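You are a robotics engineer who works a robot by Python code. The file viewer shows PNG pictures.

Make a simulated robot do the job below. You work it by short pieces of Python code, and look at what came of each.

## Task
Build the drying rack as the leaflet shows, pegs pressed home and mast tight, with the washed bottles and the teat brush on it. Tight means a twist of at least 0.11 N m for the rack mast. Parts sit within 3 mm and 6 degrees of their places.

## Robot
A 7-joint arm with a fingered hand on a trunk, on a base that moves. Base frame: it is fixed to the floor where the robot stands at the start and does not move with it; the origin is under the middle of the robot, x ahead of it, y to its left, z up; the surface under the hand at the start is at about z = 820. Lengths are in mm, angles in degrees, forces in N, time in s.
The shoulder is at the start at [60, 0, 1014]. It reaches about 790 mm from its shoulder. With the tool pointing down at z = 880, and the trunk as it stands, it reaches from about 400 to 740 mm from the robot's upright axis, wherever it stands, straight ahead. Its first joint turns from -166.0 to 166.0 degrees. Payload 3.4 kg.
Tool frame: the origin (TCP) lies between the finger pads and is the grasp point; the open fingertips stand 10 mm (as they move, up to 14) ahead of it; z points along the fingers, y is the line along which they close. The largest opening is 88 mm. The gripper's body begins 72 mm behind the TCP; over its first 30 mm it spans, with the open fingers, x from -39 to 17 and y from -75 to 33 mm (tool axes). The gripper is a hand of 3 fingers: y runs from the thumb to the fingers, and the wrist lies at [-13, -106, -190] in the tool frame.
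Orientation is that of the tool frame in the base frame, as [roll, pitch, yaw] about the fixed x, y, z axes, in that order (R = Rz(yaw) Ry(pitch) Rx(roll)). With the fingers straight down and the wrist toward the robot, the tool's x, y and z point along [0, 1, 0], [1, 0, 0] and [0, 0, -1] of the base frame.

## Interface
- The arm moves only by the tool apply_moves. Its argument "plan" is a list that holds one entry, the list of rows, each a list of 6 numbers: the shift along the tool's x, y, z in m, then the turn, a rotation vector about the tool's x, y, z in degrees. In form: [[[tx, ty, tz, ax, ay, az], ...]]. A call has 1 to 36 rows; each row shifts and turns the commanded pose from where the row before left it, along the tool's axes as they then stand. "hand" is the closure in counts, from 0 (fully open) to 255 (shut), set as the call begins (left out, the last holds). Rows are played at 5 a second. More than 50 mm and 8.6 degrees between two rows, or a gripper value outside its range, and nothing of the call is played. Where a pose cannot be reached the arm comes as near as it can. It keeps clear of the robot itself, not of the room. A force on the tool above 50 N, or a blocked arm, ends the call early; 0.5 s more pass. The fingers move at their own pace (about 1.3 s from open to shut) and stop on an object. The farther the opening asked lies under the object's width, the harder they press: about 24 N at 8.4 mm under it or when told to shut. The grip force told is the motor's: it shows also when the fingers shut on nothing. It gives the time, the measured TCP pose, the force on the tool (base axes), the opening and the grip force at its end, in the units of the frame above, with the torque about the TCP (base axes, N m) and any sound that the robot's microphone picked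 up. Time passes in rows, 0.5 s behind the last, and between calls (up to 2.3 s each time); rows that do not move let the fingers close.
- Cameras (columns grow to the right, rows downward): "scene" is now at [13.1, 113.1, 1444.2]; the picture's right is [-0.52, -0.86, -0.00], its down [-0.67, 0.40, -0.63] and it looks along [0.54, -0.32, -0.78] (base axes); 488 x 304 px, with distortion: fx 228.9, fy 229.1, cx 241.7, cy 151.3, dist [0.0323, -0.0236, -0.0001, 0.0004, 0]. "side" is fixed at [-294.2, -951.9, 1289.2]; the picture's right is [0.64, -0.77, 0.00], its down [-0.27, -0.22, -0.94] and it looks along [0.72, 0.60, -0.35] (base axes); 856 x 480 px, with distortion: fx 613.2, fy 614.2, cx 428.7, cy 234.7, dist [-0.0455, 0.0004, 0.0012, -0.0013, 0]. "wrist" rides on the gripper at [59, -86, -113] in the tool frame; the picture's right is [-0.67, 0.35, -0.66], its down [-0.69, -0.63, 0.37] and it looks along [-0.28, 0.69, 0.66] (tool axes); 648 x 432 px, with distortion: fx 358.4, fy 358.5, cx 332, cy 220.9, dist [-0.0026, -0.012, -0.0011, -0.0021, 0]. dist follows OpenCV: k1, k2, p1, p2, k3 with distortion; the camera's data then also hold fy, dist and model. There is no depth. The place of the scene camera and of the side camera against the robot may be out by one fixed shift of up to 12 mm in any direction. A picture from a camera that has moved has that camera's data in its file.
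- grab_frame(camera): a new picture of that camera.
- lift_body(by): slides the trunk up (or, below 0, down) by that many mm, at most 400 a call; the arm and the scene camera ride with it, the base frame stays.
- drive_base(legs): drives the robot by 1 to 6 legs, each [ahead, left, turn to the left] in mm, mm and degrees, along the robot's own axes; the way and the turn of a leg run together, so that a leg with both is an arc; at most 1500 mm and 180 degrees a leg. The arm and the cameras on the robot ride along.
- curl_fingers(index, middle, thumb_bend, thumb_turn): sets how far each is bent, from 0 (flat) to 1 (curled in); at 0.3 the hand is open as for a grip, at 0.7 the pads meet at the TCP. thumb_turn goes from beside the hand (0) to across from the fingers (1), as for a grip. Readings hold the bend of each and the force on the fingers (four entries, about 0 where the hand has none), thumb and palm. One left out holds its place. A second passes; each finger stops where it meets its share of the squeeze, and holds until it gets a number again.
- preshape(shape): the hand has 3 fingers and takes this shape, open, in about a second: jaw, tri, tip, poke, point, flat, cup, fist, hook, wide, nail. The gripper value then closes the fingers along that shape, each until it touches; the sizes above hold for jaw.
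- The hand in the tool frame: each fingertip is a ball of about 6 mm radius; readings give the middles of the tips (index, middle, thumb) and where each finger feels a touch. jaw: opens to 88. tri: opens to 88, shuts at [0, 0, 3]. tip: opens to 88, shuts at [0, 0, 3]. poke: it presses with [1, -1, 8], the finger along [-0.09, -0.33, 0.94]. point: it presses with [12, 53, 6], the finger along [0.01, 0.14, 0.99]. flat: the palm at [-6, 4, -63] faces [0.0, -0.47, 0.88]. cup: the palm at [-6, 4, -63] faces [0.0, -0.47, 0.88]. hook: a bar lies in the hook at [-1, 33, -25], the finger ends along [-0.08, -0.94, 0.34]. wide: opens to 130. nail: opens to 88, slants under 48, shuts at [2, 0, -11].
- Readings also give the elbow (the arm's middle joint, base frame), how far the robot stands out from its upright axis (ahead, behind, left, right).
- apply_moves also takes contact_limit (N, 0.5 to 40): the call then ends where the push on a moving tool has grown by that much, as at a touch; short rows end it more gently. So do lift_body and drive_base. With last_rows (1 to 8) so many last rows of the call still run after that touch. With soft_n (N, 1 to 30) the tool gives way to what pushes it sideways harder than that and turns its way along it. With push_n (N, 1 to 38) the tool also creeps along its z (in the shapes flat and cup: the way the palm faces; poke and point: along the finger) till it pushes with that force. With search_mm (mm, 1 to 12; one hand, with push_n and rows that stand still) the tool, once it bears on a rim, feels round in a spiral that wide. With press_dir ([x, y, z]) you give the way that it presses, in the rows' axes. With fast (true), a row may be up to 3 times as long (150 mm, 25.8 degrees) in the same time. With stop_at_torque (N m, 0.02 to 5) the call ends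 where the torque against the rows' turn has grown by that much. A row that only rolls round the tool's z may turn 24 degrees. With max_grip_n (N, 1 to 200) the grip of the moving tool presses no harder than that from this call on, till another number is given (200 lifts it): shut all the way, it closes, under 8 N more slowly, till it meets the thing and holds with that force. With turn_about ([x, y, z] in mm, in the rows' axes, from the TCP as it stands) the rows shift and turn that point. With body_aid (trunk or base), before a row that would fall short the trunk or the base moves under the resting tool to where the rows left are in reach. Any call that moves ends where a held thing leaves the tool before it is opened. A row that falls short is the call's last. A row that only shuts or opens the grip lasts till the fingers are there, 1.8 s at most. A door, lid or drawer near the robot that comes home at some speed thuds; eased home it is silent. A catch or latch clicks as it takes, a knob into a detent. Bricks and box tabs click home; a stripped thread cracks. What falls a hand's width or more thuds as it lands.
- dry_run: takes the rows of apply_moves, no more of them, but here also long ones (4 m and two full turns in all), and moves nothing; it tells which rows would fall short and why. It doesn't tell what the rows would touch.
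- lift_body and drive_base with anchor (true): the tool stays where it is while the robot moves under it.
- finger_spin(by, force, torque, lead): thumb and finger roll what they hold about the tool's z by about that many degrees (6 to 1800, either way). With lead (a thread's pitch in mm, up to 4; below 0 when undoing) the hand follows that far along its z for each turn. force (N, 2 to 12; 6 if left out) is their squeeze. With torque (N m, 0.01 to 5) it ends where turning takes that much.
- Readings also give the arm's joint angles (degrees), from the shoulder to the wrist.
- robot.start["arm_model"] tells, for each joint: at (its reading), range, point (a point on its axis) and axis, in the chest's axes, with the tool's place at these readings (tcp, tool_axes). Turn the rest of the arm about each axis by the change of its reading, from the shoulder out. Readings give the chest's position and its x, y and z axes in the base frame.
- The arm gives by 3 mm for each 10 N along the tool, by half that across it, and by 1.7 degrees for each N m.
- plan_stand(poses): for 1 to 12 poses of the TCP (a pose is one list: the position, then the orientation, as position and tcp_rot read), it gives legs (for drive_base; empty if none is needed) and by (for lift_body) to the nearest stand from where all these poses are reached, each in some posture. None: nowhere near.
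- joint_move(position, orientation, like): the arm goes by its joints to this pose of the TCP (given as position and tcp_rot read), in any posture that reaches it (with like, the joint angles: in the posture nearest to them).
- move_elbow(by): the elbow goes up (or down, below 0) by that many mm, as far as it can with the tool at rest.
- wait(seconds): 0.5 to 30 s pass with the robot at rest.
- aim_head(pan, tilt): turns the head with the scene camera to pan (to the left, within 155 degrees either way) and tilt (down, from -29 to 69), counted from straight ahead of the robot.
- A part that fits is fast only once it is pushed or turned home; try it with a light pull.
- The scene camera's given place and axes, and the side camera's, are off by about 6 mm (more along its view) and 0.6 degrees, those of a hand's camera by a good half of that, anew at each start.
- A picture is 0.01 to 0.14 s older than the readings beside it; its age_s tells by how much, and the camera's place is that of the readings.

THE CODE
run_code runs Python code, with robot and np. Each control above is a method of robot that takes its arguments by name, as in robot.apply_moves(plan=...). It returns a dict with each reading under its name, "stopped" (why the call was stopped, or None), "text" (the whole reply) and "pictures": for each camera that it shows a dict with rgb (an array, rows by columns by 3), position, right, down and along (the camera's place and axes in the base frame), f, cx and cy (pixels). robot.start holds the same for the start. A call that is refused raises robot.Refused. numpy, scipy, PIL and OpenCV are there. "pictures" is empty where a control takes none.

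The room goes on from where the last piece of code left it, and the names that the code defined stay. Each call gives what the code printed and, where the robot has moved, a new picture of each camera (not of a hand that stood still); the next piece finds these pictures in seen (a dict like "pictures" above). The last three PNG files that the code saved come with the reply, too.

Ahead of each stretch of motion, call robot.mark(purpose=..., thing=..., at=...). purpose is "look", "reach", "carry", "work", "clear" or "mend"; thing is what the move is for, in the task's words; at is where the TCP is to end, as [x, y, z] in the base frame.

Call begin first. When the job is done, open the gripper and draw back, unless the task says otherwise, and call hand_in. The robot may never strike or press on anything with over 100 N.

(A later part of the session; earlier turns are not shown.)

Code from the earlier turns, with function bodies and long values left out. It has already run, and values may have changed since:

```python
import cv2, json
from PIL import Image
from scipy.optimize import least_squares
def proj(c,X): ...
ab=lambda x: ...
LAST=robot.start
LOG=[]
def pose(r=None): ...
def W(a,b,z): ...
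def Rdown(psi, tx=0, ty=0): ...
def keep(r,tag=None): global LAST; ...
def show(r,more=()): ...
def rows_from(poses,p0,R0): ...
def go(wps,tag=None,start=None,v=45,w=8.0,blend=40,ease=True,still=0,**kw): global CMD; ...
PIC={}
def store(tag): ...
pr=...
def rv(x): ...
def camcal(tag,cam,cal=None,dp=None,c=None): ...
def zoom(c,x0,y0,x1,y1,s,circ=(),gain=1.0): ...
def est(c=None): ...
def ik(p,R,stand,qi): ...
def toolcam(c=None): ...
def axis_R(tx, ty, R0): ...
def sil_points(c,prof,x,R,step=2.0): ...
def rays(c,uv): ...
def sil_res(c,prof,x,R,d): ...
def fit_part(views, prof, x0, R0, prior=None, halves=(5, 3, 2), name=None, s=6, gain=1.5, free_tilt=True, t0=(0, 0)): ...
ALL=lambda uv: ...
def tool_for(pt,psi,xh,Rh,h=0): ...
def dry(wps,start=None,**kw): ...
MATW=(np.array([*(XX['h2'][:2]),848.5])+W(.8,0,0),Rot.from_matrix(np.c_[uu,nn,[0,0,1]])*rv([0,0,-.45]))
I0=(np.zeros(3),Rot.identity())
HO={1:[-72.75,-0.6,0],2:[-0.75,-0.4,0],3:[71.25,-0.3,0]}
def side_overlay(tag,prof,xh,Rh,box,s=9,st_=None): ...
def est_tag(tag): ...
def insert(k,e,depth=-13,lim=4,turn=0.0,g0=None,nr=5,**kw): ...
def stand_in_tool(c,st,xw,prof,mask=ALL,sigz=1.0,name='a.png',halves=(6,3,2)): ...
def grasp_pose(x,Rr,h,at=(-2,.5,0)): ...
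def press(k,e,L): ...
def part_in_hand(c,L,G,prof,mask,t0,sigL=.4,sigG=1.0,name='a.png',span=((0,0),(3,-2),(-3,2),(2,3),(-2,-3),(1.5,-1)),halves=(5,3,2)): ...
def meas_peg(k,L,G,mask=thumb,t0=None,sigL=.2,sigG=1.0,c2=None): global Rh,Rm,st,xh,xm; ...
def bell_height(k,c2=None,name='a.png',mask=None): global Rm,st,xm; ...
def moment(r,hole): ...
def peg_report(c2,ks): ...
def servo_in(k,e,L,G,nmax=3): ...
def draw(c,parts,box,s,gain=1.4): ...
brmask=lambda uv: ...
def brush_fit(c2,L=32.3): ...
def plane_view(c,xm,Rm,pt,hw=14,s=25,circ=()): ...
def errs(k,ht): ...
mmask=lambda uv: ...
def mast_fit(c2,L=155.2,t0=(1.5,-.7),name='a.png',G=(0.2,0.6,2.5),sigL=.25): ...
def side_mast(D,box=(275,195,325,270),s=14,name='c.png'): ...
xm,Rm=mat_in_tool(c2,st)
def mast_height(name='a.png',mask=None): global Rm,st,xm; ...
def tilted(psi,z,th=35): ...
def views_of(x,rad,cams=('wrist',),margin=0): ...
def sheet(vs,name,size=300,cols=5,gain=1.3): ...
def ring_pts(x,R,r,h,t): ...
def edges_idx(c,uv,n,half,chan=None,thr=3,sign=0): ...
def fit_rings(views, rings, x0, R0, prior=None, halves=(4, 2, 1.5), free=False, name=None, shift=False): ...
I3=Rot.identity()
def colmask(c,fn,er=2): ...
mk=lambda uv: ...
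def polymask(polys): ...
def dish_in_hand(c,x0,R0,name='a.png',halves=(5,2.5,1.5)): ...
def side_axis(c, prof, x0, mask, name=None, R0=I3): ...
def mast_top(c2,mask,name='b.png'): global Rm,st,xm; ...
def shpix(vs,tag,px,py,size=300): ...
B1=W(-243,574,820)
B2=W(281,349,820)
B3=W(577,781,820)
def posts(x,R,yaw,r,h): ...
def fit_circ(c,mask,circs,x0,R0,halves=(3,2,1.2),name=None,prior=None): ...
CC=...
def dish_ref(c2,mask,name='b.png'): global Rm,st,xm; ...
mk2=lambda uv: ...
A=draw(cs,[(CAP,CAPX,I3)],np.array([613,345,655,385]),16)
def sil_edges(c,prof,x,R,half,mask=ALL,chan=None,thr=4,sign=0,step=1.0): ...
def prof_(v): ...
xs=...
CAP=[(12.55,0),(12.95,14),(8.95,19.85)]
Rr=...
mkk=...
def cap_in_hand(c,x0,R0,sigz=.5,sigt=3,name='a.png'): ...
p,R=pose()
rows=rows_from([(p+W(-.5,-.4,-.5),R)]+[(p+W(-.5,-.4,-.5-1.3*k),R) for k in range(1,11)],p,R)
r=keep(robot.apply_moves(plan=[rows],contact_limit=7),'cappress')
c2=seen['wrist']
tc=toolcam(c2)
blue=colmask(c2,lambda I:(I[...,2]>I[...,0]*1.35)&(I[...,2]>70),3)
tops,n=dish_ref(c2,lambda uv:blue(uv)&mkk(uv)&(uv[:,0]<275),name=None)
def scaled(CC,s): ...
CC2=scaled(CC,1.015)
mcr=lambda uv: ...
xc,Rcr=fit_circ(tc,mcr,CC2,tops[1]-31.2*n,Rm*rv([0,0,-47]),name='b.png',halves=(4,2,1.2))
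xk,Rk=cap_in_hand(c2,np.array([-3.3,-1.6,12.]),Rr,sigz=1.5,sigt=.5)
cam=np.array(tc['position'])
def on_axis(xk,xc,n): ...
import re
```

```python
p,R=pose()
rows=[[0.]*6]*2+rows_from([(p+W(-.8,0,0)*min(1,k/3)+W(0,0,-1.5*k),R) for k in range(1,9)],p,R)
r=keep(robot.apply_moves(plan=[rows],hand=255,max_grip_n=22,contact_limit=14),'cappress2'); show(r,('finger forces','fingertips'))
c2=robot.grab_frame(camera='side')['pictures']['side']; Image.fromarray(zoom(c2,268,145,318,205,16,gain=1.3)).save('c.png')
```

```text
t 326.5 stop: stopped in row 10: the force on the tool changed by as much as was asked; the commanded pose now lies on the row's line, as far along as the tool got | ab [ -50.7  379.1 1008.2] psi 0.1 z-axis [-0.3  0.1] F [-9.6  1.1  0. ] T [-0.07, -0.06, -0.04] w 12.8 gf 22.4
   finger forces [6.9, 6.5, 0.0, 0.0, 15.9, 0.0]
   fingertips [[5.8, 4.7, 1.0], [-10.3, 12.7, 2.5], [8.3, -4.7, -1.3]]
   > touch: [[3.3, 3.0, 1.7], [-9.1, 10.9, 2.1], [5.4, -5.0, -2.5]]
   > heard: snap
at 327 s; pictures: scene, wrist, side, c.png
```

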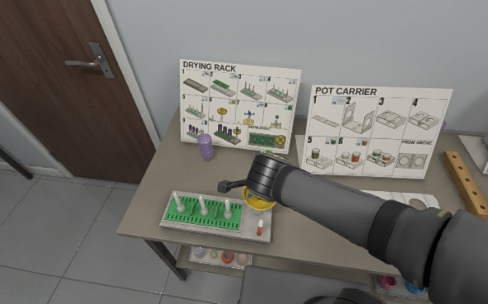

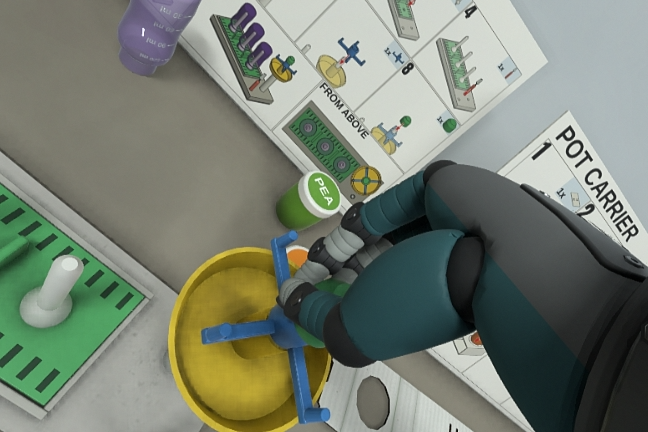

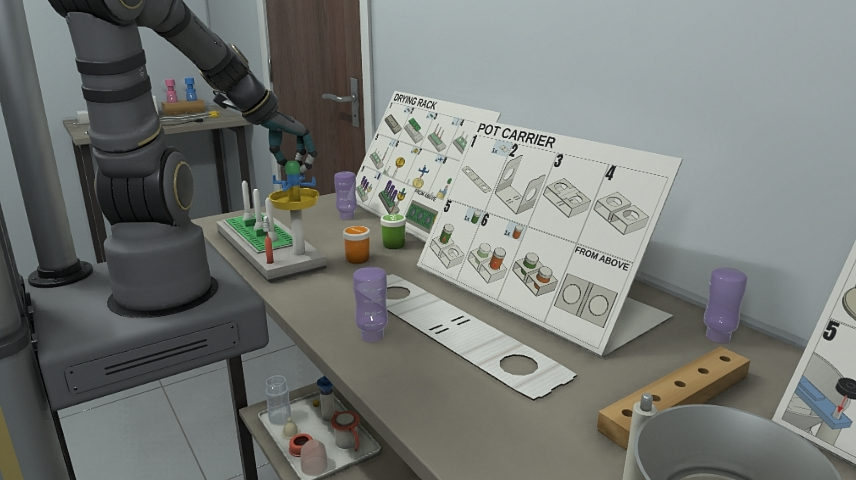

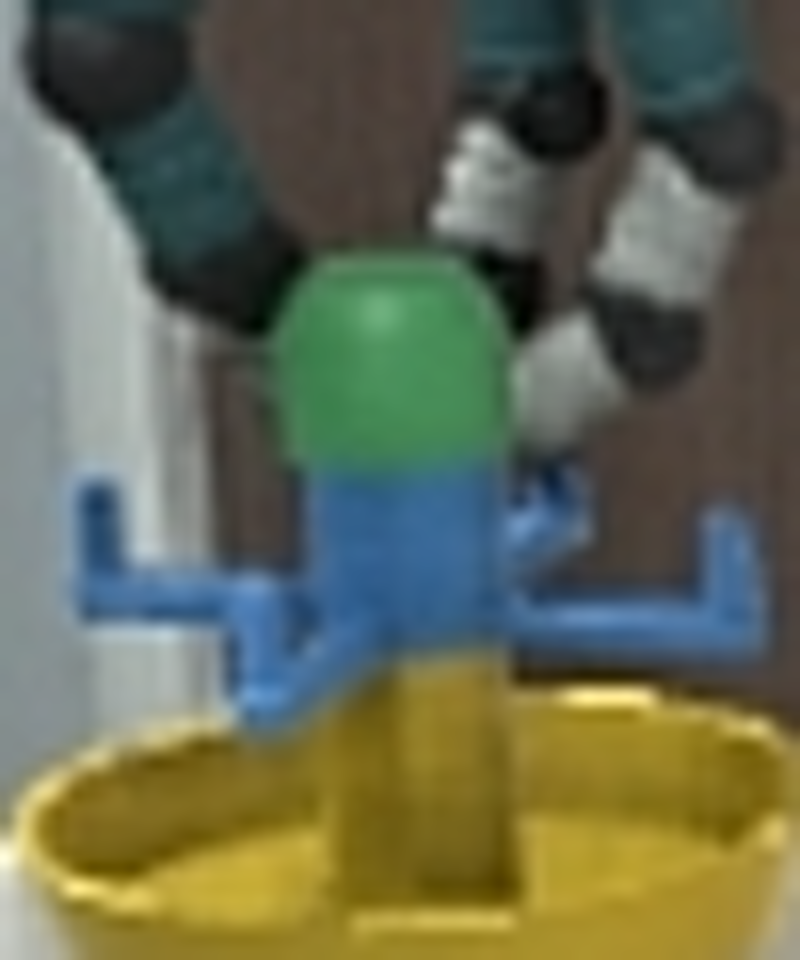

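```python
store('capsnap')
robot.mark(purpose='clear',thing='cap',at=[float(v) for v in pose()[0]+[0,0,45]])
r=keep(robot.apply_moves(plan=[[[0.]*6]*3],hand=110),'capopen'); show(r,('finger forces','fingertips'))
c2=robot.grab_frame(camera='side')['pictures']['side']; Image.fromarray(np.hstack([zoom(PIC['caphover']['pics']['side'],210,140,335,290,6,gain=1.3),zoom(c2,210,140,335,290,6,gain=1.3)])).save('c.png')
```

```text
capsnap cam in tool [  60.6  -87.6 -112.6]
t 328.9 stop: None | ab [ -50.5  377.8 1009.6] psi 0.1 z-axis [-0.3  0.2] F [0.7 0.3 0.1] T [0.0, 0.0, 0.03] w 52.2 gf 0.1
   finger forces [0.0, 0.1, 0.0, 0.0, 0.1, 0.0]
   fingertips [[5.2, 30.9, 4.9], [-9.2, 31.0, 2.5], [0.4, -32.1, 2.9]]
at 329 s; pictures: scene, wrist, side, c.png
```

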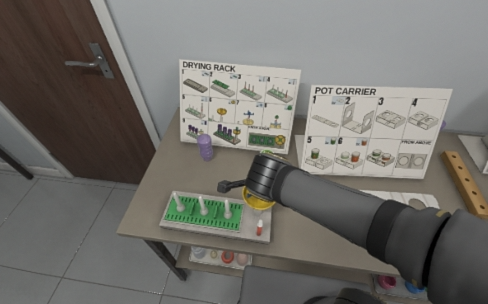

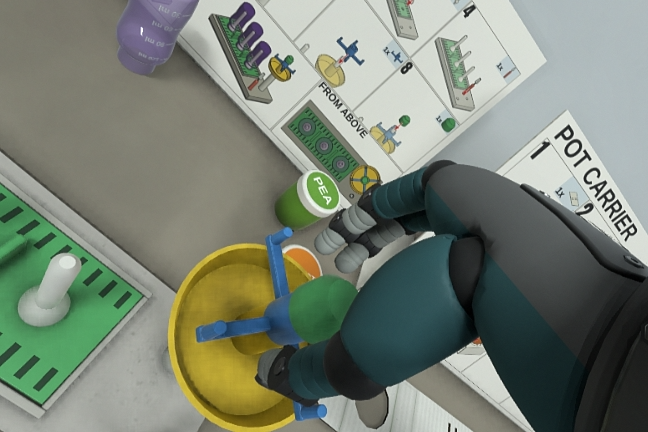

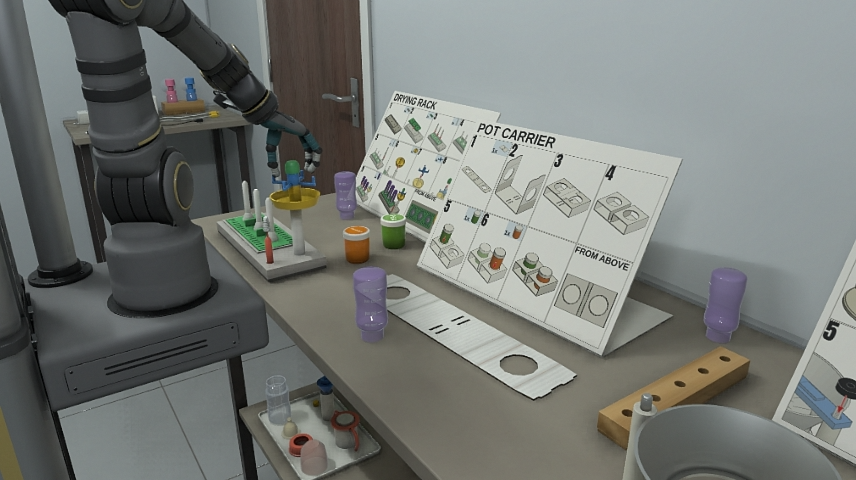

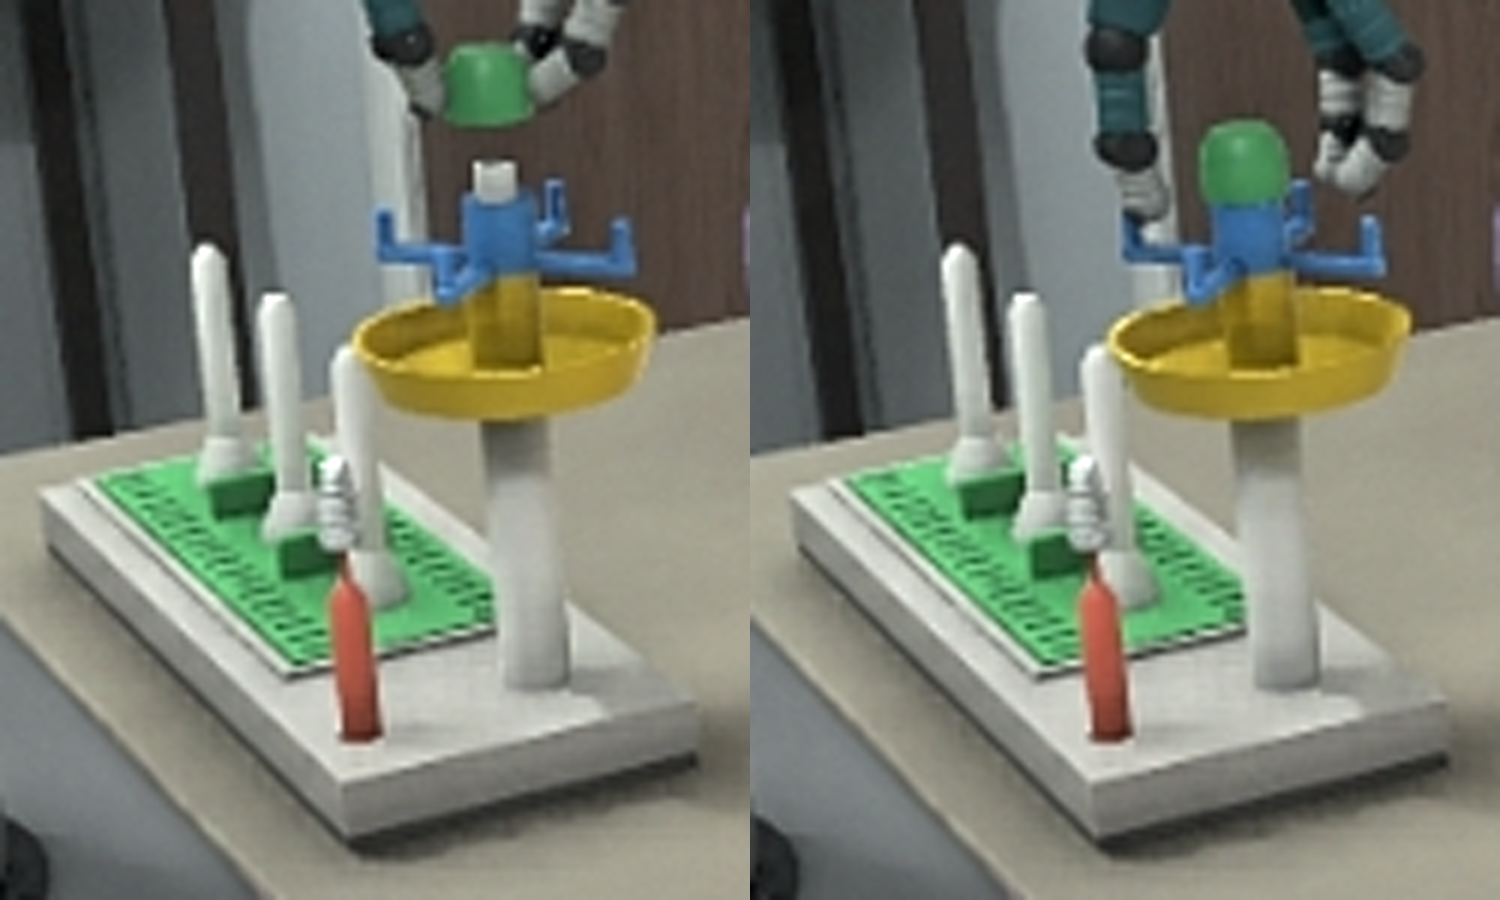

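```python
store('capopen')
c2=seen['wrist']; tc=toolcam(c2)
blue=colmask(c2,lambda I:(I[...,2]>I[...,0]*1.35)&(I[...,2]>70),3)
mko=polymask([[(252,360),(268,340),(300,340),(335,335),(345,300),(356,280),(440,150),(648,150),(648,432),(360,402),(300,404),(254,384)]])
tops,n=dish_ref(c2,lambda uv:blue(uv)&mko(uv)&(uv[:,0]<275),name=None)
mcr=lambda uv:mko(uv)&~((uv[:,0]>285)&(uv[:,1]>272)&(uv[:,1]<345))
for y0 in(-47,-51,-55):
    xc,Rcr=fit_circ(tc,mcr,CC2,tops[1]-31.5*n,Rm*rv([0,0,y0]),name='b.png' if y0==-51 else None,halves=(4,2,1.2)); print('yaw',np.degrees((Rm.inv()*Rcr).as_rotvec()))
xk,Rk=fit_part([(tc,lambda uv:mko(uv)&(uv[:,0]<350),1)],CAP,tops[1]-10*n,Rm,prior=lambda x,R:np.r_[(R.as_matrix()[:,2]-n)*57.3/1.],halves=(4,2,1.5),name='a.png',s=10)
print('cap on mat axis',on_axis(xk,tops[1]-66.5*n,n),'cross',on_axis(xc,tops[1]-66.5*n,n))
```

```text
capopen cam in tool [  58.5  -86.3 -111.9]
slots 6 corr [-0.31, -0.83, -0.03, 0.01, 0.11, -0.05] rms px 0.17
rings origin [-6.8, -2.7, 62.81] up [0.1, 0.1, -57.3] rms 0.21 234
arm [-6.26, -2.44, -2.63]
mat [-7.01, -2.89, -2.41]
dish [-6.65, -2.43, -3.69]
up [  0.1   0.3 -57.3]
circ origin [-5.95, -3.48, 28.15] up [-0.2, 0.3, -57.3] x dir -133.6 rms 0.20 [15, 25, 29, 26]
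yaw [ -0.2   0.3 -46. ]
circ origin [-6.8, -2.4, 30.33] up [-0.3, -1.2, -57.3] x dir -132.2 rms 0.23 [14, 9, 9, 11]
yaw [  1.2   1.1 -47.3]
circ origin [-6.91, -1.3, 31.9] up [-6.5, -1.4, -56.9] x dir -128.8 rms 0.27 [15, 14, 5, 2]
yaw [ -1.4   7.  -50.4]
fit origin [-6.26, -3.43, 5.91] up [-0.1, 0.2, -57.3] rms 0.07 [70]
cap on mat axis (array([ 1. , 57.1]), np.float64(0.2898417540234714)) cross (array([ 1., 34.]), np.float64(1.2388703903059837))
at 329 s; pictures: b.png, a.png
```

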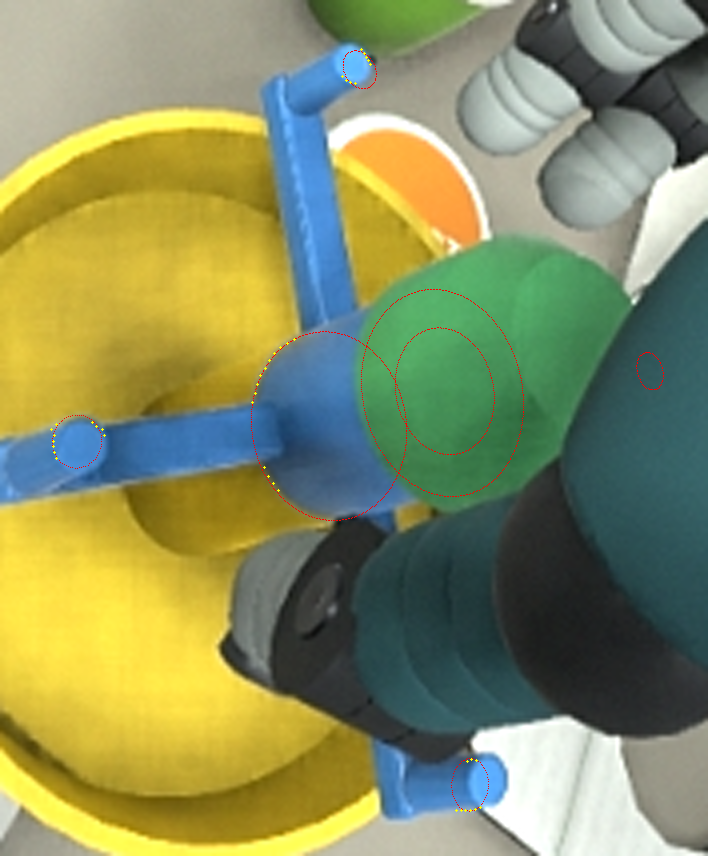

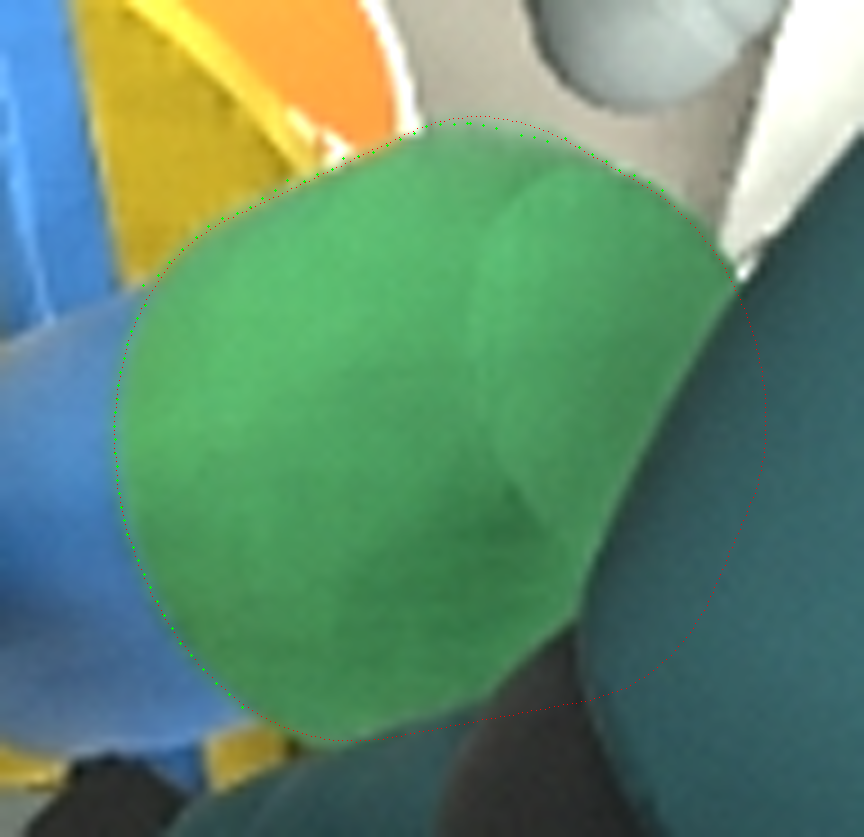

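```python
BOT=[(16.5,0),(16.5,14),(18,15),(23,22),(25,32),(23.5,48),(22,58),(24,75),(25.5,92),(25,102),(22,107)]
cs=camcal(None,'side',c=seen['side'])
def boxof(c,prof,x,R=I3,m=10):
    uv,_=sil_points(c,prof,x,R,2); lo=np.maximum(uv.min(0)-m,0).astype(int); hi=np.minimum(uv.max(0)+m,c['rgb'].shape[1::-1]).astype(int); return np.r_[lo,hi]
def hcat(T): 
    H=max(t.shape[0] for t in T); return np.hstack([np.pad(t,((0,H-t.shape[0]),(0,0),(0,0))) for t in T])
T=[draw(cs,[(BOT,x,I3)],boxof(cs,BOT,x),s,1.4) for x,s in((B1,12),(B2,9),(B3,9))]
Image.fromarray(hcat(T)).save('a.png')
T=[]
for t,x,s in(('dishhover',B1,5),('caphover',B1,5),('p3down',B3,3),('start',B2,5)):
    c=camcal(t,'wrist'); T.append(draw(c,[(BOT,x,I3)],boxof(c,BOT,x),s,1.3))
Image.fromarray(hcat(T)).save('b.png')
```

```text
at 329 s; pictures: a.png
```

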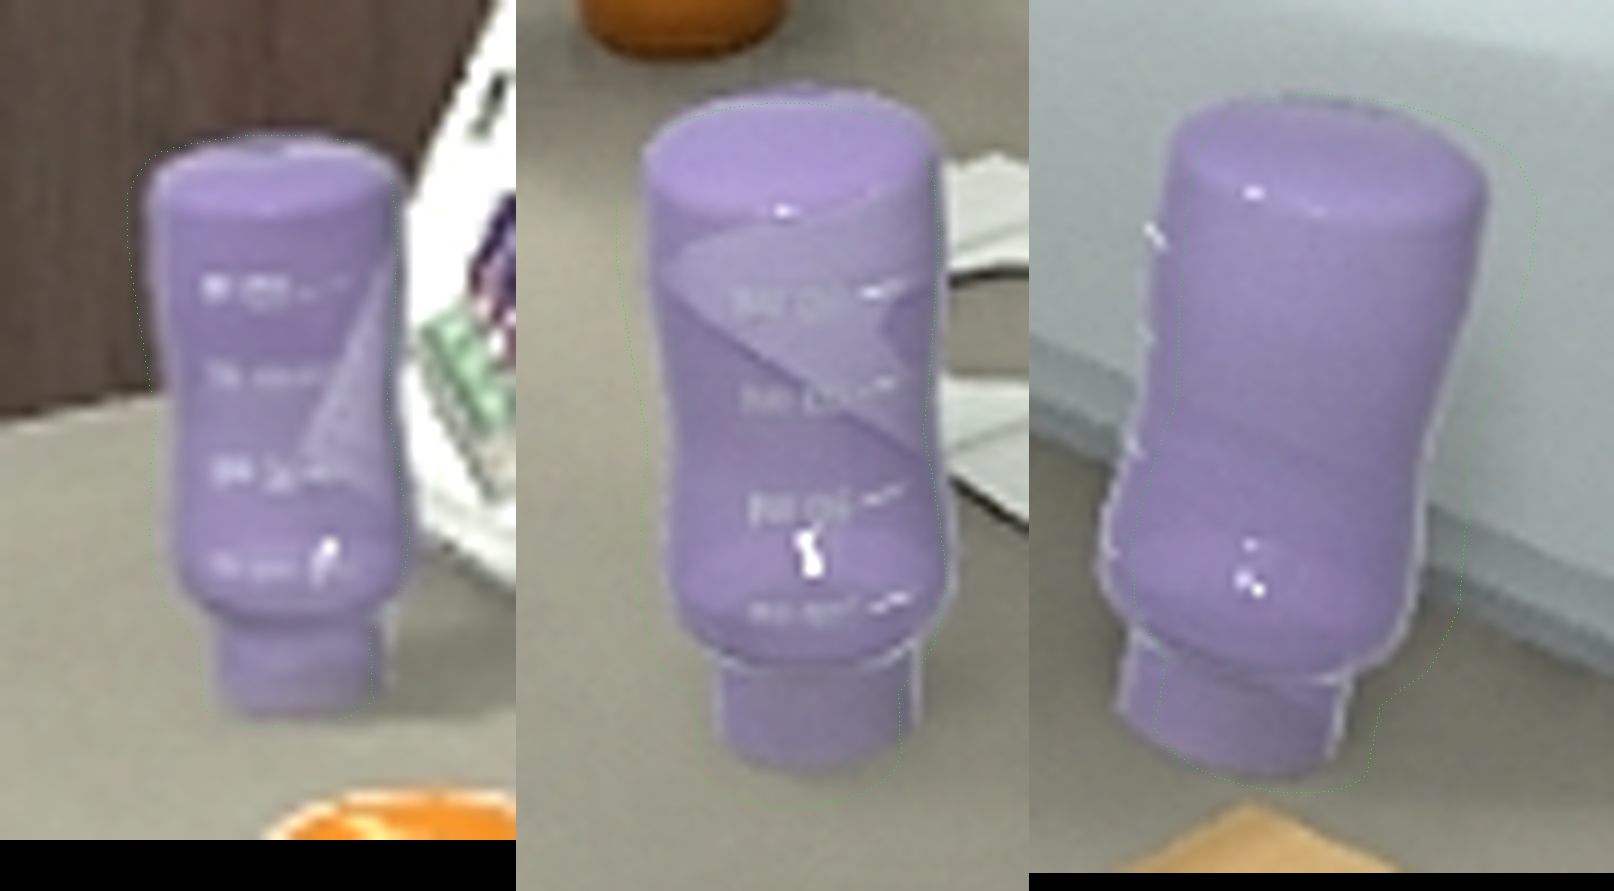

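```python
PC=(.5,-1,.7)
HS=np.array([0,17,17.5,21,26,33,42,52,62,75,88,100,104.]); 
r0=np.array([16.8,16.8,18,21.5,23.7,24.5,23.3,22,22.3,23.7,24.5,24.5,22])
Bs=[B1+W(2,1,0),B2+W(0,4,0),B3+W(-4,5,0)]
VW=[(0,camcal(None,'side',c=seen['side']),ALL),(1,camcal(None,'side',c=seen['side']),ALL),(2,camcal(None,'side',c=seen['side']),ALL),(0,camcal('dishhover','wrist'),ALL),(0,camcal('masthover','wrist'),ALL),(0,camcal('way1','wrist'),ALL),(0,camcal('caphover','wrist'),ALL),(0,camcal('stand2','wrist'),ALL),(1,camcal('start','wrist'),ALL),(2,camcal('p3down','wrist'),ALL),(1,camcal('capopen','scene'),ALL)]
nv=len(VW); v=np.r_[np.zeros(6),np.zeros(len(HS)),0,np.zeros(3*nv)]
def unpack(v):
    pr=[(r_+d_,h_*(1+v[6+len(HS)]/100)) for r_,d_,h_ in zip(r0,v[6:6+len(HS)],HS)]
    return pr,[Bs[k]+np.r_[v[2*k:2*k+2],0] for k in range(3)],v[7+len(HS):].reshape(nv,3)
for hf in(6,3,2,1.5):
    pr,xs,sh=unpack(v)
    Ds=[rays(c,sil_edges(c,pr,xs[k]+sh[i],I3,hf,mask=m,chan=PC,thr=3,sign=-1,step=2)) for i,(k,c,m) in enumerate(VW)]
    def f(v):
        pr,xs,sh=unpack(v); dr=v[6:6+len(HS)]
        return np.concatenate([sil_res(c,pr,xs[k]+sh[i],I3,Ds[i])/(.4*np.linalg.norm(xs[k]-c['position'])/c['f']) for i,(k,c,m) in enumerate(VW)]+[sh.ravel()*2,dr/1.,np.diff(dr)*2])
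    so=least_squares(f,v,loss='soft_l1'); v=so.x
pr,xs,sh=unpack(v); BOT=[(round(a,2),round(b,2)) for a,b in pr]; print(BOT); print([ab(x) for x in xs]); print(sh)
B1,B2,B3=xs
T=[draw(c,[(BOT,xs[k]+sh[i],I3)],boxof(c,BOT,xs[k]),max(2,int(520/np.diff(boxof(c,BOT,xs[k]).reshape(2,2),axis=0).max())),1.3) for i,(k,c,m) in enumerate(VW)]
A,B_=hcat(T[:6]),hcat(T[6:]); Wd=max(A.shape[1],B_.shape[1])
Image.fromarray(np.vstack([np.pad(q,((0,0),(0,Wd-q.shape[1]),(0,0))) for q in(A,B_)])).save('a.png')
```

```text
Traceback (most recent call last):
  File "code142", line 12, in <module>
    Ds=[rays(c,sil_edges(c,pr,xs[k]+sh[i],I3,hf,mask=m,chan=PC,thr=3,sign=-1,step=2)) for i,(k,c,m) in enumerate(VW)]
        ~~~~^^^^^^^^^^^^^^^^^^^^^^^^^^^^^^^^^^^^^^^^^^^^^^^^^^^^^^^^^^^^^^^^^^^^^^^^^
  File "code34", line 12, in rays
    p=cv2.undistortPoints(np.array(uv,float)[:,None,:],K(c),np.array(c['dist'],float))[:,0]; d=np.c_[p,np.ones(len(p))]@Rc(c); return d/np.linalg.norm(d,axis=1)[:,None]
      ~~~~~~~~~~~~~~~~~~~^^^^^^^^^^^^^^^^^^^^^^^^^^^^^^^^^^^^^^^^^^^^^^^^^^^^^^^^^^^^^
cv2.error: OpenCV(4.12.0) /io/opencv/modules/calib3d/src/undistort.dispatch.cpp:347: error: (-215:Assertion failed) CV_IS_MAT(_src) && CV_IS_MAT(_dst) && (_src->rows == 1 || _src->cols == 1) && (_dst->rows == 1 || _dst->cols == 1) && _src->cols + _src->rows - 1 == _dst->rows + _dst->cols - 1 && (CV_MAT_TYPE(_src->type) == CV_32FC2 || CV_MAT_TYPE(_src->type) == CV_64FC2) && (CV_MAT_TYPE(_dst->type) == CV_32FC2 || CV_MAT_TYPE(_dst->type) == CV_64FC2) in function 'cvUndistortPointsInternal'
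at 329 s; pictures: none, as the robot has not moved
```

```python
pr,xs,sh=unpack(v)
cnt=[len(sil_edges(c,pr,xs[k],I3,6,chan=PC,thr=3,sign=-1,step=2)) for k,c,m in VW]; print(cnt,[proj(c,xs[k]+[0,0,50])[0] for k,c,m in VW])
VW=[w for w,n_ in zip(VW,cnt) if n_>20]; nv=len(VW); v=np.r_[np.zeros(6),np.zeros(len(HS)),0,np.zeros(3*nv)]
for hf in(6,3,2,1.5):
    pr,xs,sh=unpack(v)
    Ds=[rays(c,sil_edges(c,pr,xs[k]+sh[i],I3,hf,mask=m,chan=PC,thr=3,sign=-1,step=2)) for i,(k,c,m) in enumerate(VW)]
    def f(v):
        pr,xs,sh=unpack(v); dr=v[6:6+len(HS)]
        return np.concatenate([sil_res(c,pr,xs[k]+sh[i],I3,Ds[i])/(.4*np.linalg.norm(xs[k]-c['position'])/c['f']) for i,(k,c,m) in enumerate(VW)]+[sh.ravel()*2,dr/1.,np.diff(dr)*2])
    so=least_squares(f,v,loss='soft_l1',max_nfev=25); v=so.x
pr,xs,sh=unpack(v); BOT=[(round(float(a),2),round(float(b),2)) for a,b in pr]; print(BOT); print([ab(x) for x in xs]); print(sh)
B1,B2,B3=xs
T=[draw(c,[(BOT,xs[k]+sh[i],I3)],boxof(c,BOT,xs[k]),max(2,int(520/np.diff(boxof(c,BOT,xs[k]).reshape(2,2),axis=0).max())),1.3) for i,(k,c,m) in enumerate(VW)]
A,B_=hcat(T[:5]),hcat(T[5:]); Wd=max(A.shape[1],B_.shape[1])
Image.fromarray(np.vstack([np.pad(q,((0,0),(0,Wd-q.shape[1]),(0,0))) for q in(A,B_)])).save('a.png')
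```

```text
[62, 95, 95, 71, 85, 73, 56, 78, 24, 141, 0] [array([345.1, 197.4]), array([371.2, 309.5]), array([726.4, 307. ]), array([161.8,  65.7]), array([233.5,  86.1]), array([249.6,  89.4]), array([143.4,  51. ]), array([384.8,  62.4]), array([239.3, 325.8]), array([176.5,  99.7]), array([375.3, 231.7])]
[(16.93, 0.0), (17.96, 16.99), (19.07, 17.48), (22.71, 20.98), (24.13, 25.98), (24.37, 32.97), (23.36, 41.96), (22.24, 51.95), (22.61, 61.95), (24.15, 74.93), (24.52, 87.92), (23.39, 99.91), (20.38, 103.91)]
[array([-249.9,  581.6,  820. ]), array([271.3, 357.8, 820. ]), array([571.4, 781.7, 820. ])]
[[-0.7  0.6  0.5]
 [-0.6 -0.4  1. ]
 [ 0.8  1.2  0. ]
 [ 0.5 -0.4 -0.2]
 [-0.2  0.  -1.8]
 [ 0.3  1.1  0.2]
 [ 0.3 -0.4 -0.4]
 [-1.  -0.3  1.8]
 [ 0.5  0.3 -0.6]
 [-1.7 -0.9  1.1]]
at 329 s; pictures: none, as the robot has not moved
```

```python
im=Image.open('a.png'); print(im.size)
def savefit(arr,name,mx=1500):
    im=Image.fromarray(arr); s=min(1,mx/max(im.size)); im.resize((int(im.size[0]*s),int(im.size[1]*s)),Image.LANCZOS).save(name)
def draw2(c,parts,box,s,gain=1.3):
    im=zoom(c,*box,s,gain=gain)
    for prof,x,R in parts:
        uv,_=sil_points(c,prof,np.array(x,float),R,1.5)
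        for q in uv: cv2.circle(im,tuple(((q-box[:2]+.5)*s).astype(int).tolist()),1,(0,255,0),-1)
    return im
T=[draw2(c,[(BOT,xs[k]+sh[i],I3)],boxof(c,BOT,xs[k]),max(2,int(400/np.diff(boxof(c,BOT,xs[k]).reshape(2,2),axis=0).max())),1.3) for i,(k,c,m) in enumerate(VW)]
A,B_=hcat(T[:5]),hcat(T[5:]); Wd=max(A.shape[1],B_.shape[1])
savefit(np.vstack([np.pad(q,((0,0),(0,Wd-q.shape[1]),(0,0))) for q in(A,B_)]),'d.png')
```

```text
(2190, 967)
at 329 s; pictures: d.png
```

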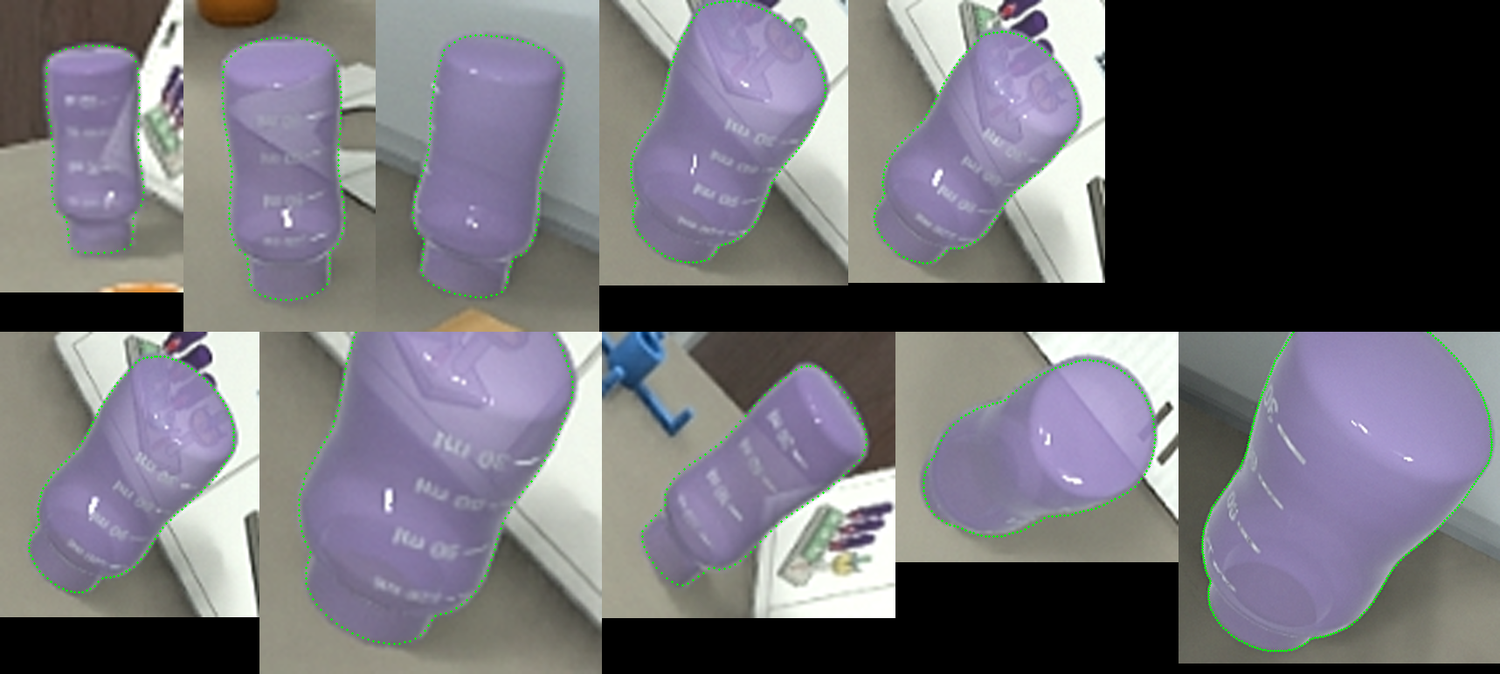

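```python
PEGX={k:MATW[0]+MATW[1].apply(HO[k]) for k in(1,2,3)}; print({k:ab(v) for k,v in PEGX.items()})
def chain(lst,stand_,q=None):
    q=np.array(LAST['joint angles']) if q is None else q
    for nm,pp,RR in lst:
        q,e=ik(pp,RR,stand_,q); print(nm,np.round(q),round(e,1))
    return q
P=lambda x,z:np.r_[x[:2],z]
q=chain([('b1',P(B1,965),Rdown(12)),('b1',P(B1,903),Rdown(12)),('h1',P(PEGX[1],1035),Rdown(8)),('h1',P(PEGX[1],932),Rdown(8)),('h1',P(PEGX[1],1000),Rdown(8)),('mid',W(-40,450,1060),Rdown(15)),('mid',W(150,440,1040),Rdown(30)),('b2',P(B2,965),Rdown(40)),('b2',P(B2,903),Rdown(40))],(123,40,1065))
for a in(480,560):
    q=chain([('pre',W(a-150,420,1060),Rdown(20,0,-15)),('b3',P(B3,965),Rdown(50,0,-33)),('b3',P(B3,903),Rdown(50,0,-33))],(a,43,1065),np.array([-50,10,0,100,-30,50,60.]))
q=chain([('h3',P(PEGX[3],1035),Rdown(15,0,-33)),('h3',P(PEGX[3],932),Rdown(15,0,-33))],(270,43,1065),np.array([-50,10,0,100,-30,50,60.]))
```

```text
{1: array([-274. ,  355.7,  848.5]), 2: array([-201.7,  355.4,  848.5]), 3: array([-129.6,  355. ,  848.5])}
b1 [-41.  44.   1.  66. -28.  40.  47.] 0.0
b1 [-42.  49.  -0.  69. -33.  33.  53.] 0.0
h1 [-67.  15.   1.  97. -40.  55.  80.] 0.0
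h1 [-68.  24.  -0. 105. -50.  42.  95.] 0.0
h1 [-68.  17.   0. 101. -43.  50.  84.] 0.0
mid [-33. -13.  -6. 123. -15.  34.  22.] 0.0
mid [ 11. -14.  -8. 128.  36.  46. -70.] 0.0
b2 [  47.   -1.   -4.  130.   44.   60. -117.] 0.0
b2 [  50.    9.   -0.  133.   51.   51. -128.] 0.0
pre [-38. -19.  -2. 129. -35.  41.  32.] 0.0
b3 [   8.   59.  -10.   45. -135.  -38.   83.] 0.0
b3 [  11.   64.   -1.   48. -138.  -30.   78.] 0.0
pre [-38. -19.  -2. 129. -35.  41.  32.] 0.0
b3 [  -2.   55.  -12.   52. -138.  -32.   90.] 0.0
b3 [   3.   60.   -2.   54. -142.  -23.   86.] 0.0
h3 [-75.  33.   0.  74. -48.  82.  60.] 0.0
h3 [-75.  42.  -0.  81. -51.  73.  72.] 0.0
at 329 s; pictures: none, as the robot has not moved
```

```python
st=est(); p,R=st
wps=[(p+[0,0,55],R),(P(B1,1030)+W(25,-25,0),Rdown(11)),(P(B1,955),Rdown(12))]
if dry(wps,st,v=36,blend=25):
    robot.mark(purpose='reach',thing='washed bottle',at=[float(v) for v in P(B1,955)])
    r=go(wps,'preb1',start=st,v=36,w=7,blend=25,hand=50); show(r,('joint angles','fingertips'))
```

```text
12 every row is in reach

t 332.5 stop: None | ab [-247.2  582.7  953. ] psi 11.6 z-axis [ 0.3 -0.1] F [0.7 0.7 0.2] T [0.01, 0.01, 0.0] w 71.8 gf 0.1
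t 332.5 stop: None | ab [-247.2  582.7  953. ] psi 11.6 z-axis [ 0.3 -0.1] F [0.7 0.7 0.2] T [0.01, 0.01, 0.0] w 71.8 gf 0.1
   joint angles [-48.7, 44.6, -11.4, 67.6, -16.9, 37.5, 41.7]
   fingertips [[4.0, 40.7, 3.8], [-8.6, 40.9, 3.3], [0.8, -42.4, 2.6]]
at 332 s; pictures: scene, wrist, side
```

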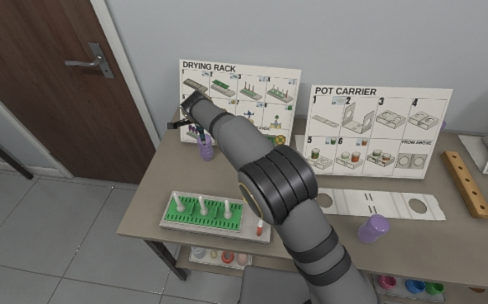

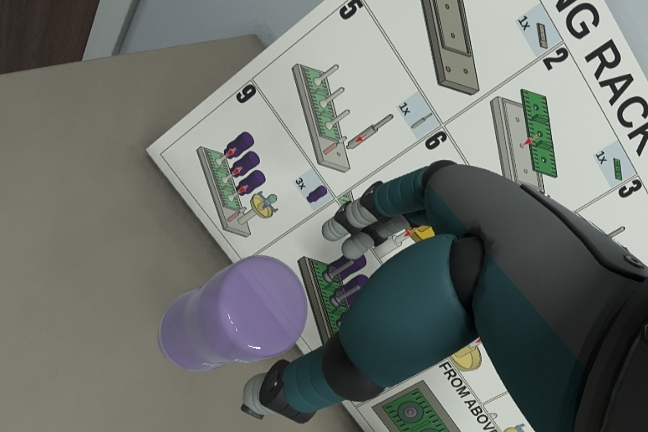

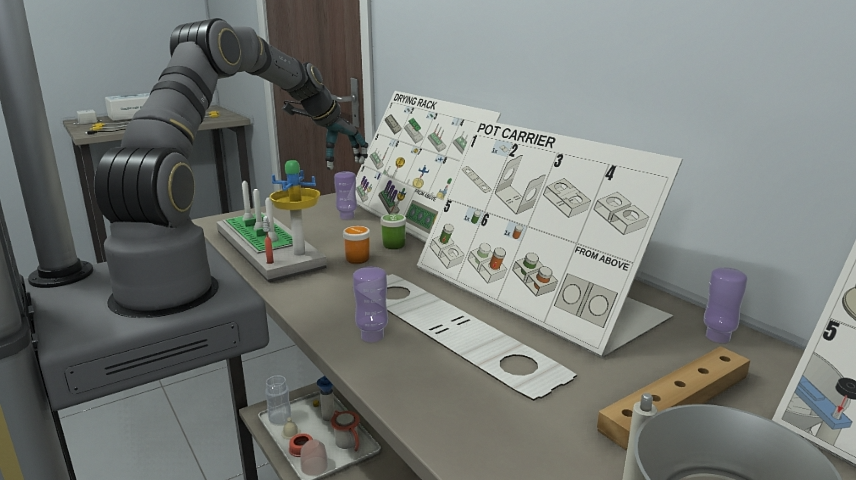

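```python
store('preb1')
def bottle_fit(c,x0,R0,mask=ALL,sigz=1.,sigt=.3,name='a.png',halves=(7,3,2),hz=0,extra=None):
    tc=toolcam(c); v=np.r_[x0,0,0.]; up=R0.as_matrix()[:,2]
    for hf in halves:
        Rr=axis_R(v[3],v[4],R0); E=sil_edges(tc,BOT,v[:3],Rr,hf,mask=mask,chan=PC,thr=2.5,sign=-1,step=1.5); D=rays(tc,E)
        def f(v):
            Rr=axis_R(v[3],v[4],R0); out=[sil_res(tc,BOT,v[:3],Rr,D)/.35,[3*((v[:3]-x0)@up)/sigz],3*v[3:]/sigt]
            if extra: out.append(extra(v[:3],Rr))
            return np.concatenate(out)
        so=least_squares(f,v,loss='soft_l1'); v=so.x
    Rr=axis_R(v[3],v[4],R0)
    if name:
        box=boxof(tc,BOT,v[:3],Rr); s=max(2,int(850/(box[2:]-box[:2]).max())); im=draw(tc,[(BOT,v[:3],Rr)],box,s,1.3)
        for q in E: cv2.circle(im,tuple(((q-box[:2]+.5)*s).astype(int).tolist()),1,(255,0,0),-1)
        Image.fromarray(im).save(name)
    print('bottle mouth',np.round(v[:3],2).tolist(),'up',np.round(Rr.as_matrix()[:,2]*57.3,1).tolist(),'at h82',np.round(v[:3]+Rr.apply([0,0,82]),2).tolist(),'rms %.2f'%(np.sqrt(np.median(so.fun**2))*.35),len(E))
    return v[:3],Rr
st=est(seen['wrist']); p,R=st
x0=R.inv().apply(B1-p); x,Rr=bottle_fit(seen['wrist'],x0,R.inv()); print(x0,ab(p+R.apply(x)))
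```

```text
preb1 cam in tool [  58.6  -87.9 -113.7]
bottle mouth [4.89, 1.4, 132.33] up [-0.4, -0.5, -57.3] at h82 [4.26, 0.62, 50.33] rms 0.19 238
[  4.    0.3 133.6] [-251.   582.5  821.3]
at 332 s; pictures: a.png
```

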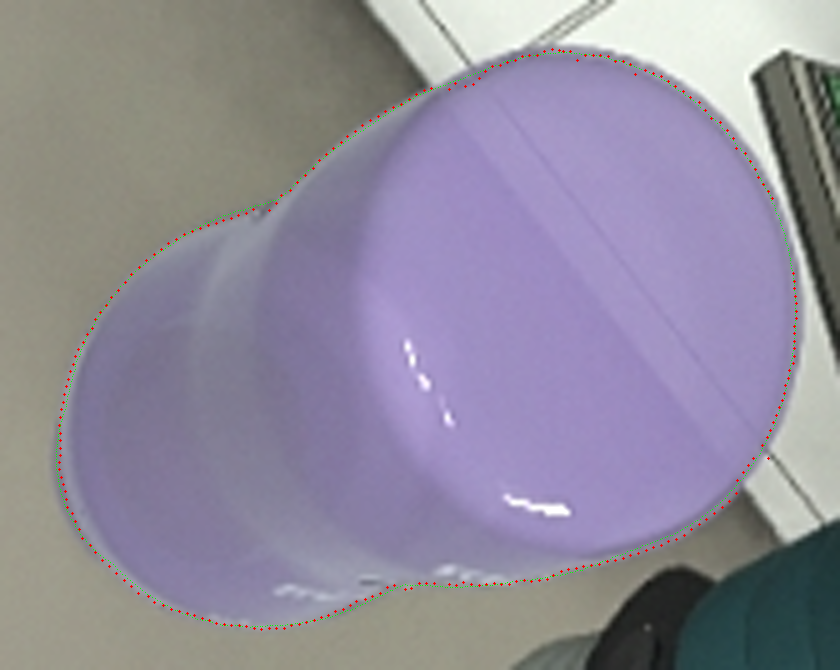

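```python
def grab_bottle(x,Rr,tag,at=(-2,-1.8,3),h=83):
    global st
    p,R=st; xw=p+R.apply(x)
    tgt,Rn=grasp_pose(x,Rr,h,at=at)
    robot.mark(purpose='reach',thing='washed bottle',at=[float(v) for v in p+R.apply(tgt)])
    r=go([(tgt*[1,1,.35],Rn),(tgt,Rn)],tag+'down',start=I0,v=12,blend=8,contact_limit=3)
    c2=robot.grab_frame(camera='wrist')['pictures']['wrist']; st=est(c2); p,R=st
    x,Rr=bottle_fit(c2,R.inv().apply(xw-p),R.inv(),mask=lambda uv:(uv[:,0]<335)&~((uv[:,0]>238)&(uv[:,1]>352))&~((uv[:,0]>315)&(uv[:,1]<260)))
    g=x+Rr.apply([0,0,h])
    if r['stopped'] is None and np.hypot(g[0]-at[0],g[1]-at[1])<2.6:
        r=keep(robot.apply_moves(plan=[[[0.]*6]*5],hand=255,max_grip_n=8),tag+'grip'); show(r,('finger forces','fingertips'))
    return x,Rr
xh,Rh=grab_bottle(x,Rr,'b1')
```

```text
t 334.9 stop: None | ab [-253.   581.2  907.2] psi 12.1 z-axis [-0.5  0.2] F [-0.1 -0.2  0.6] T [0.03, -0.01, 0.02] w 71.8 gf 0.0
bottle mouth [-2.16, -2.02, 86.17] up [0.3, 0.2, -57.3] at h82 [-1.7, -1.73, 4.17] rms 0.17 122
t 337.5 stop: None | ab [-253.1  581.2  907.1] psi 12.1 z-axis [-0.5  0.2] F [ 0.3 -1.4 -0.5] T [0.03, -0.04, 0.0] w 40.5 gf 8.4
   finger forces [5.7, 1.9, 0.0, 0.1, 7.7, 0.0]
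   fingertips [[5.4, 24.1, 3.0], [-9.2, 23.8, 2.3], [0.2, -29.8, 3.3]]
   > touch: [[5.4, 20.9, 2.6], [-7.6, 19.9, 3.1], [0.0, -26.3, 2.9]]
at 337 s; pictures: scene, wrist, side, a.png
```

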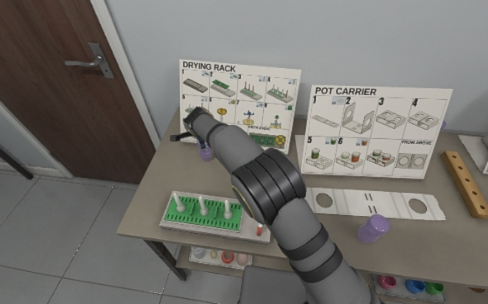

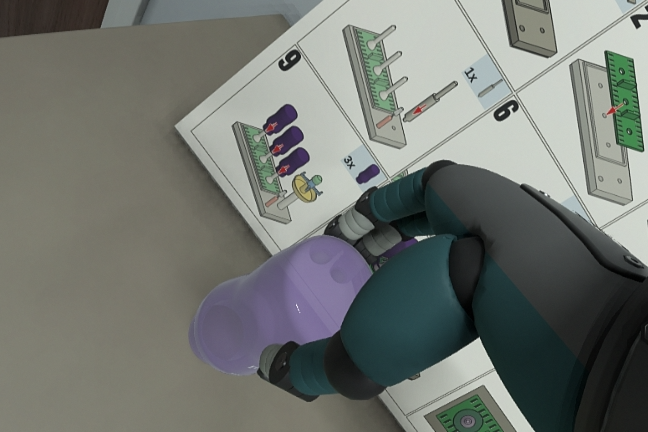

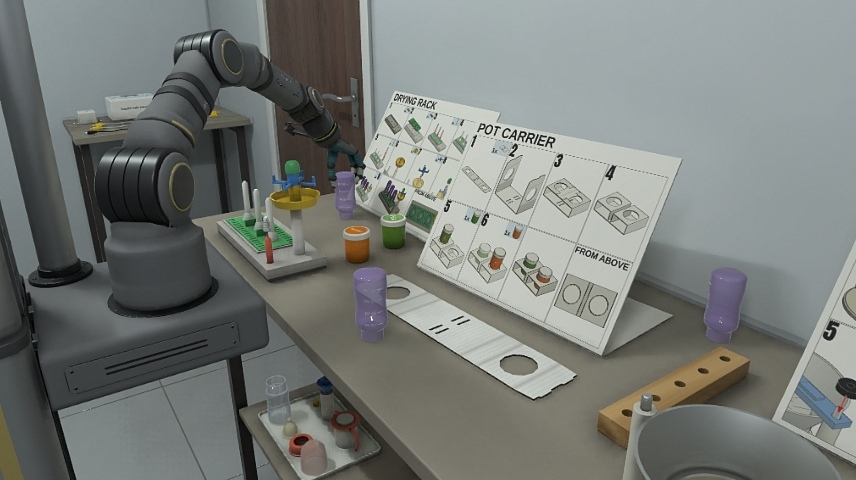

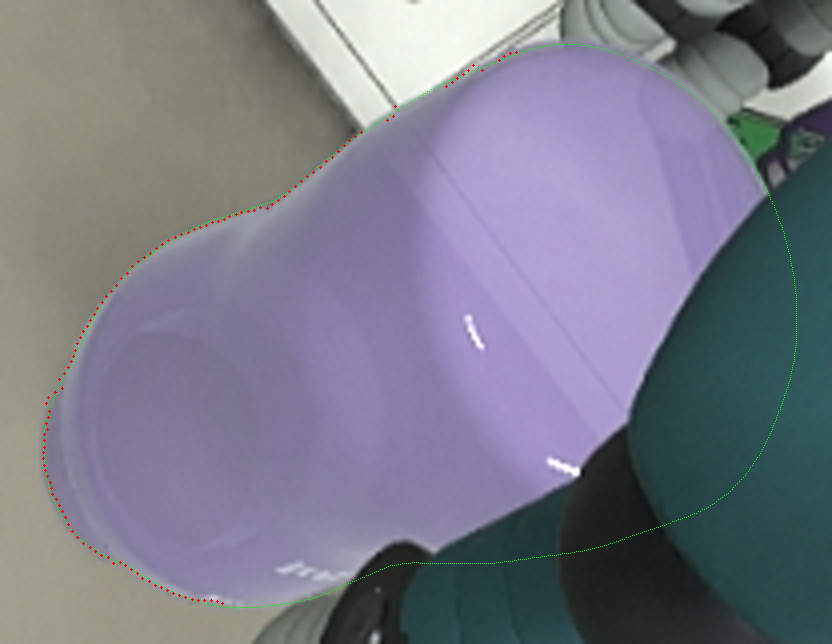

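```python
store('b1grip')
mkb=polymask([[(254,362),(266,340),(300,338),(335,328),(345,300),(366,272),(352,244),(326,232),(440,150),(648,150),(648,432),(360,402),(300,406),(254,384)]])
st=est(seen['wrist']); p,R=st
xh,Rh=bottle_fit(seen['wrist'],xh,Rh,mask=mkb,sigz=.5,sigt=3,halves=(4,3,2))
pt,Rt=tool_for(P(PEGX[1],948),8,xh,Rh,0); print(ab(pt))
wps=[(p+W(0,-5,120),R),(pt+W(5,45,14),Rt),(pt+[0,0,10],Rt),(pt,Rt)]
if dry(wps,st,v=30,blend=35):
    robot.mark(purpose='carry',thing='washed bottle',at=[float(v) for v in pt])
    r=go(wps,'b1hover',start=st,v=30,w=7,blend=35); show(r,('finger forces','fingertips'))
```

```text
b1grip cam in tool [  58.5  -86.7 -113.1]
bottle mouth [0.32, -2.97, 86.1] up [-1.2, 0.7, -57.3] at h82 [-1.46, -2.01, 4.13] rms 0.17 161
[-275.8  357.4 1034.1]
13 every row is in reach

t 341.2 stop: None | ab [-275.1  358.7 1032.8] psi 8.0 z-axis [1.1 0.7] F [ 0.2 -0.1  0.2] T [0.02, 0.01, -0.02] w 39.7 gf 8.0
   > touch: [[5.0, 21.1, 2.8], [-8.3, 20.9, 2.9], [1.3, -26.0, 3.1]]
t 341.2 stop: None | ab [-275.1  358.7 1032.8] psi 8.0 z-axis [1.1 0.7] F [ 0.2 -0.1  0.2] T [0.02, 0.01, -0.02] w 39.7 gf 8.0
   finger forces [5.7, 2.2, 0.0, 0.0, 8.0, 0.0]
   fingertips [[5.4, 24.1, 3.0], [-9.6, 23.6, 3.4], [0.2, -29.8, 3.3]]
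   > touch: [[5.0, 21.1, 2.8], [-8.3, 20.9, 2.9], [1.3, -26.0, 3.1]]
at 341 s; pictures: scene, wrist, side, a.png
```

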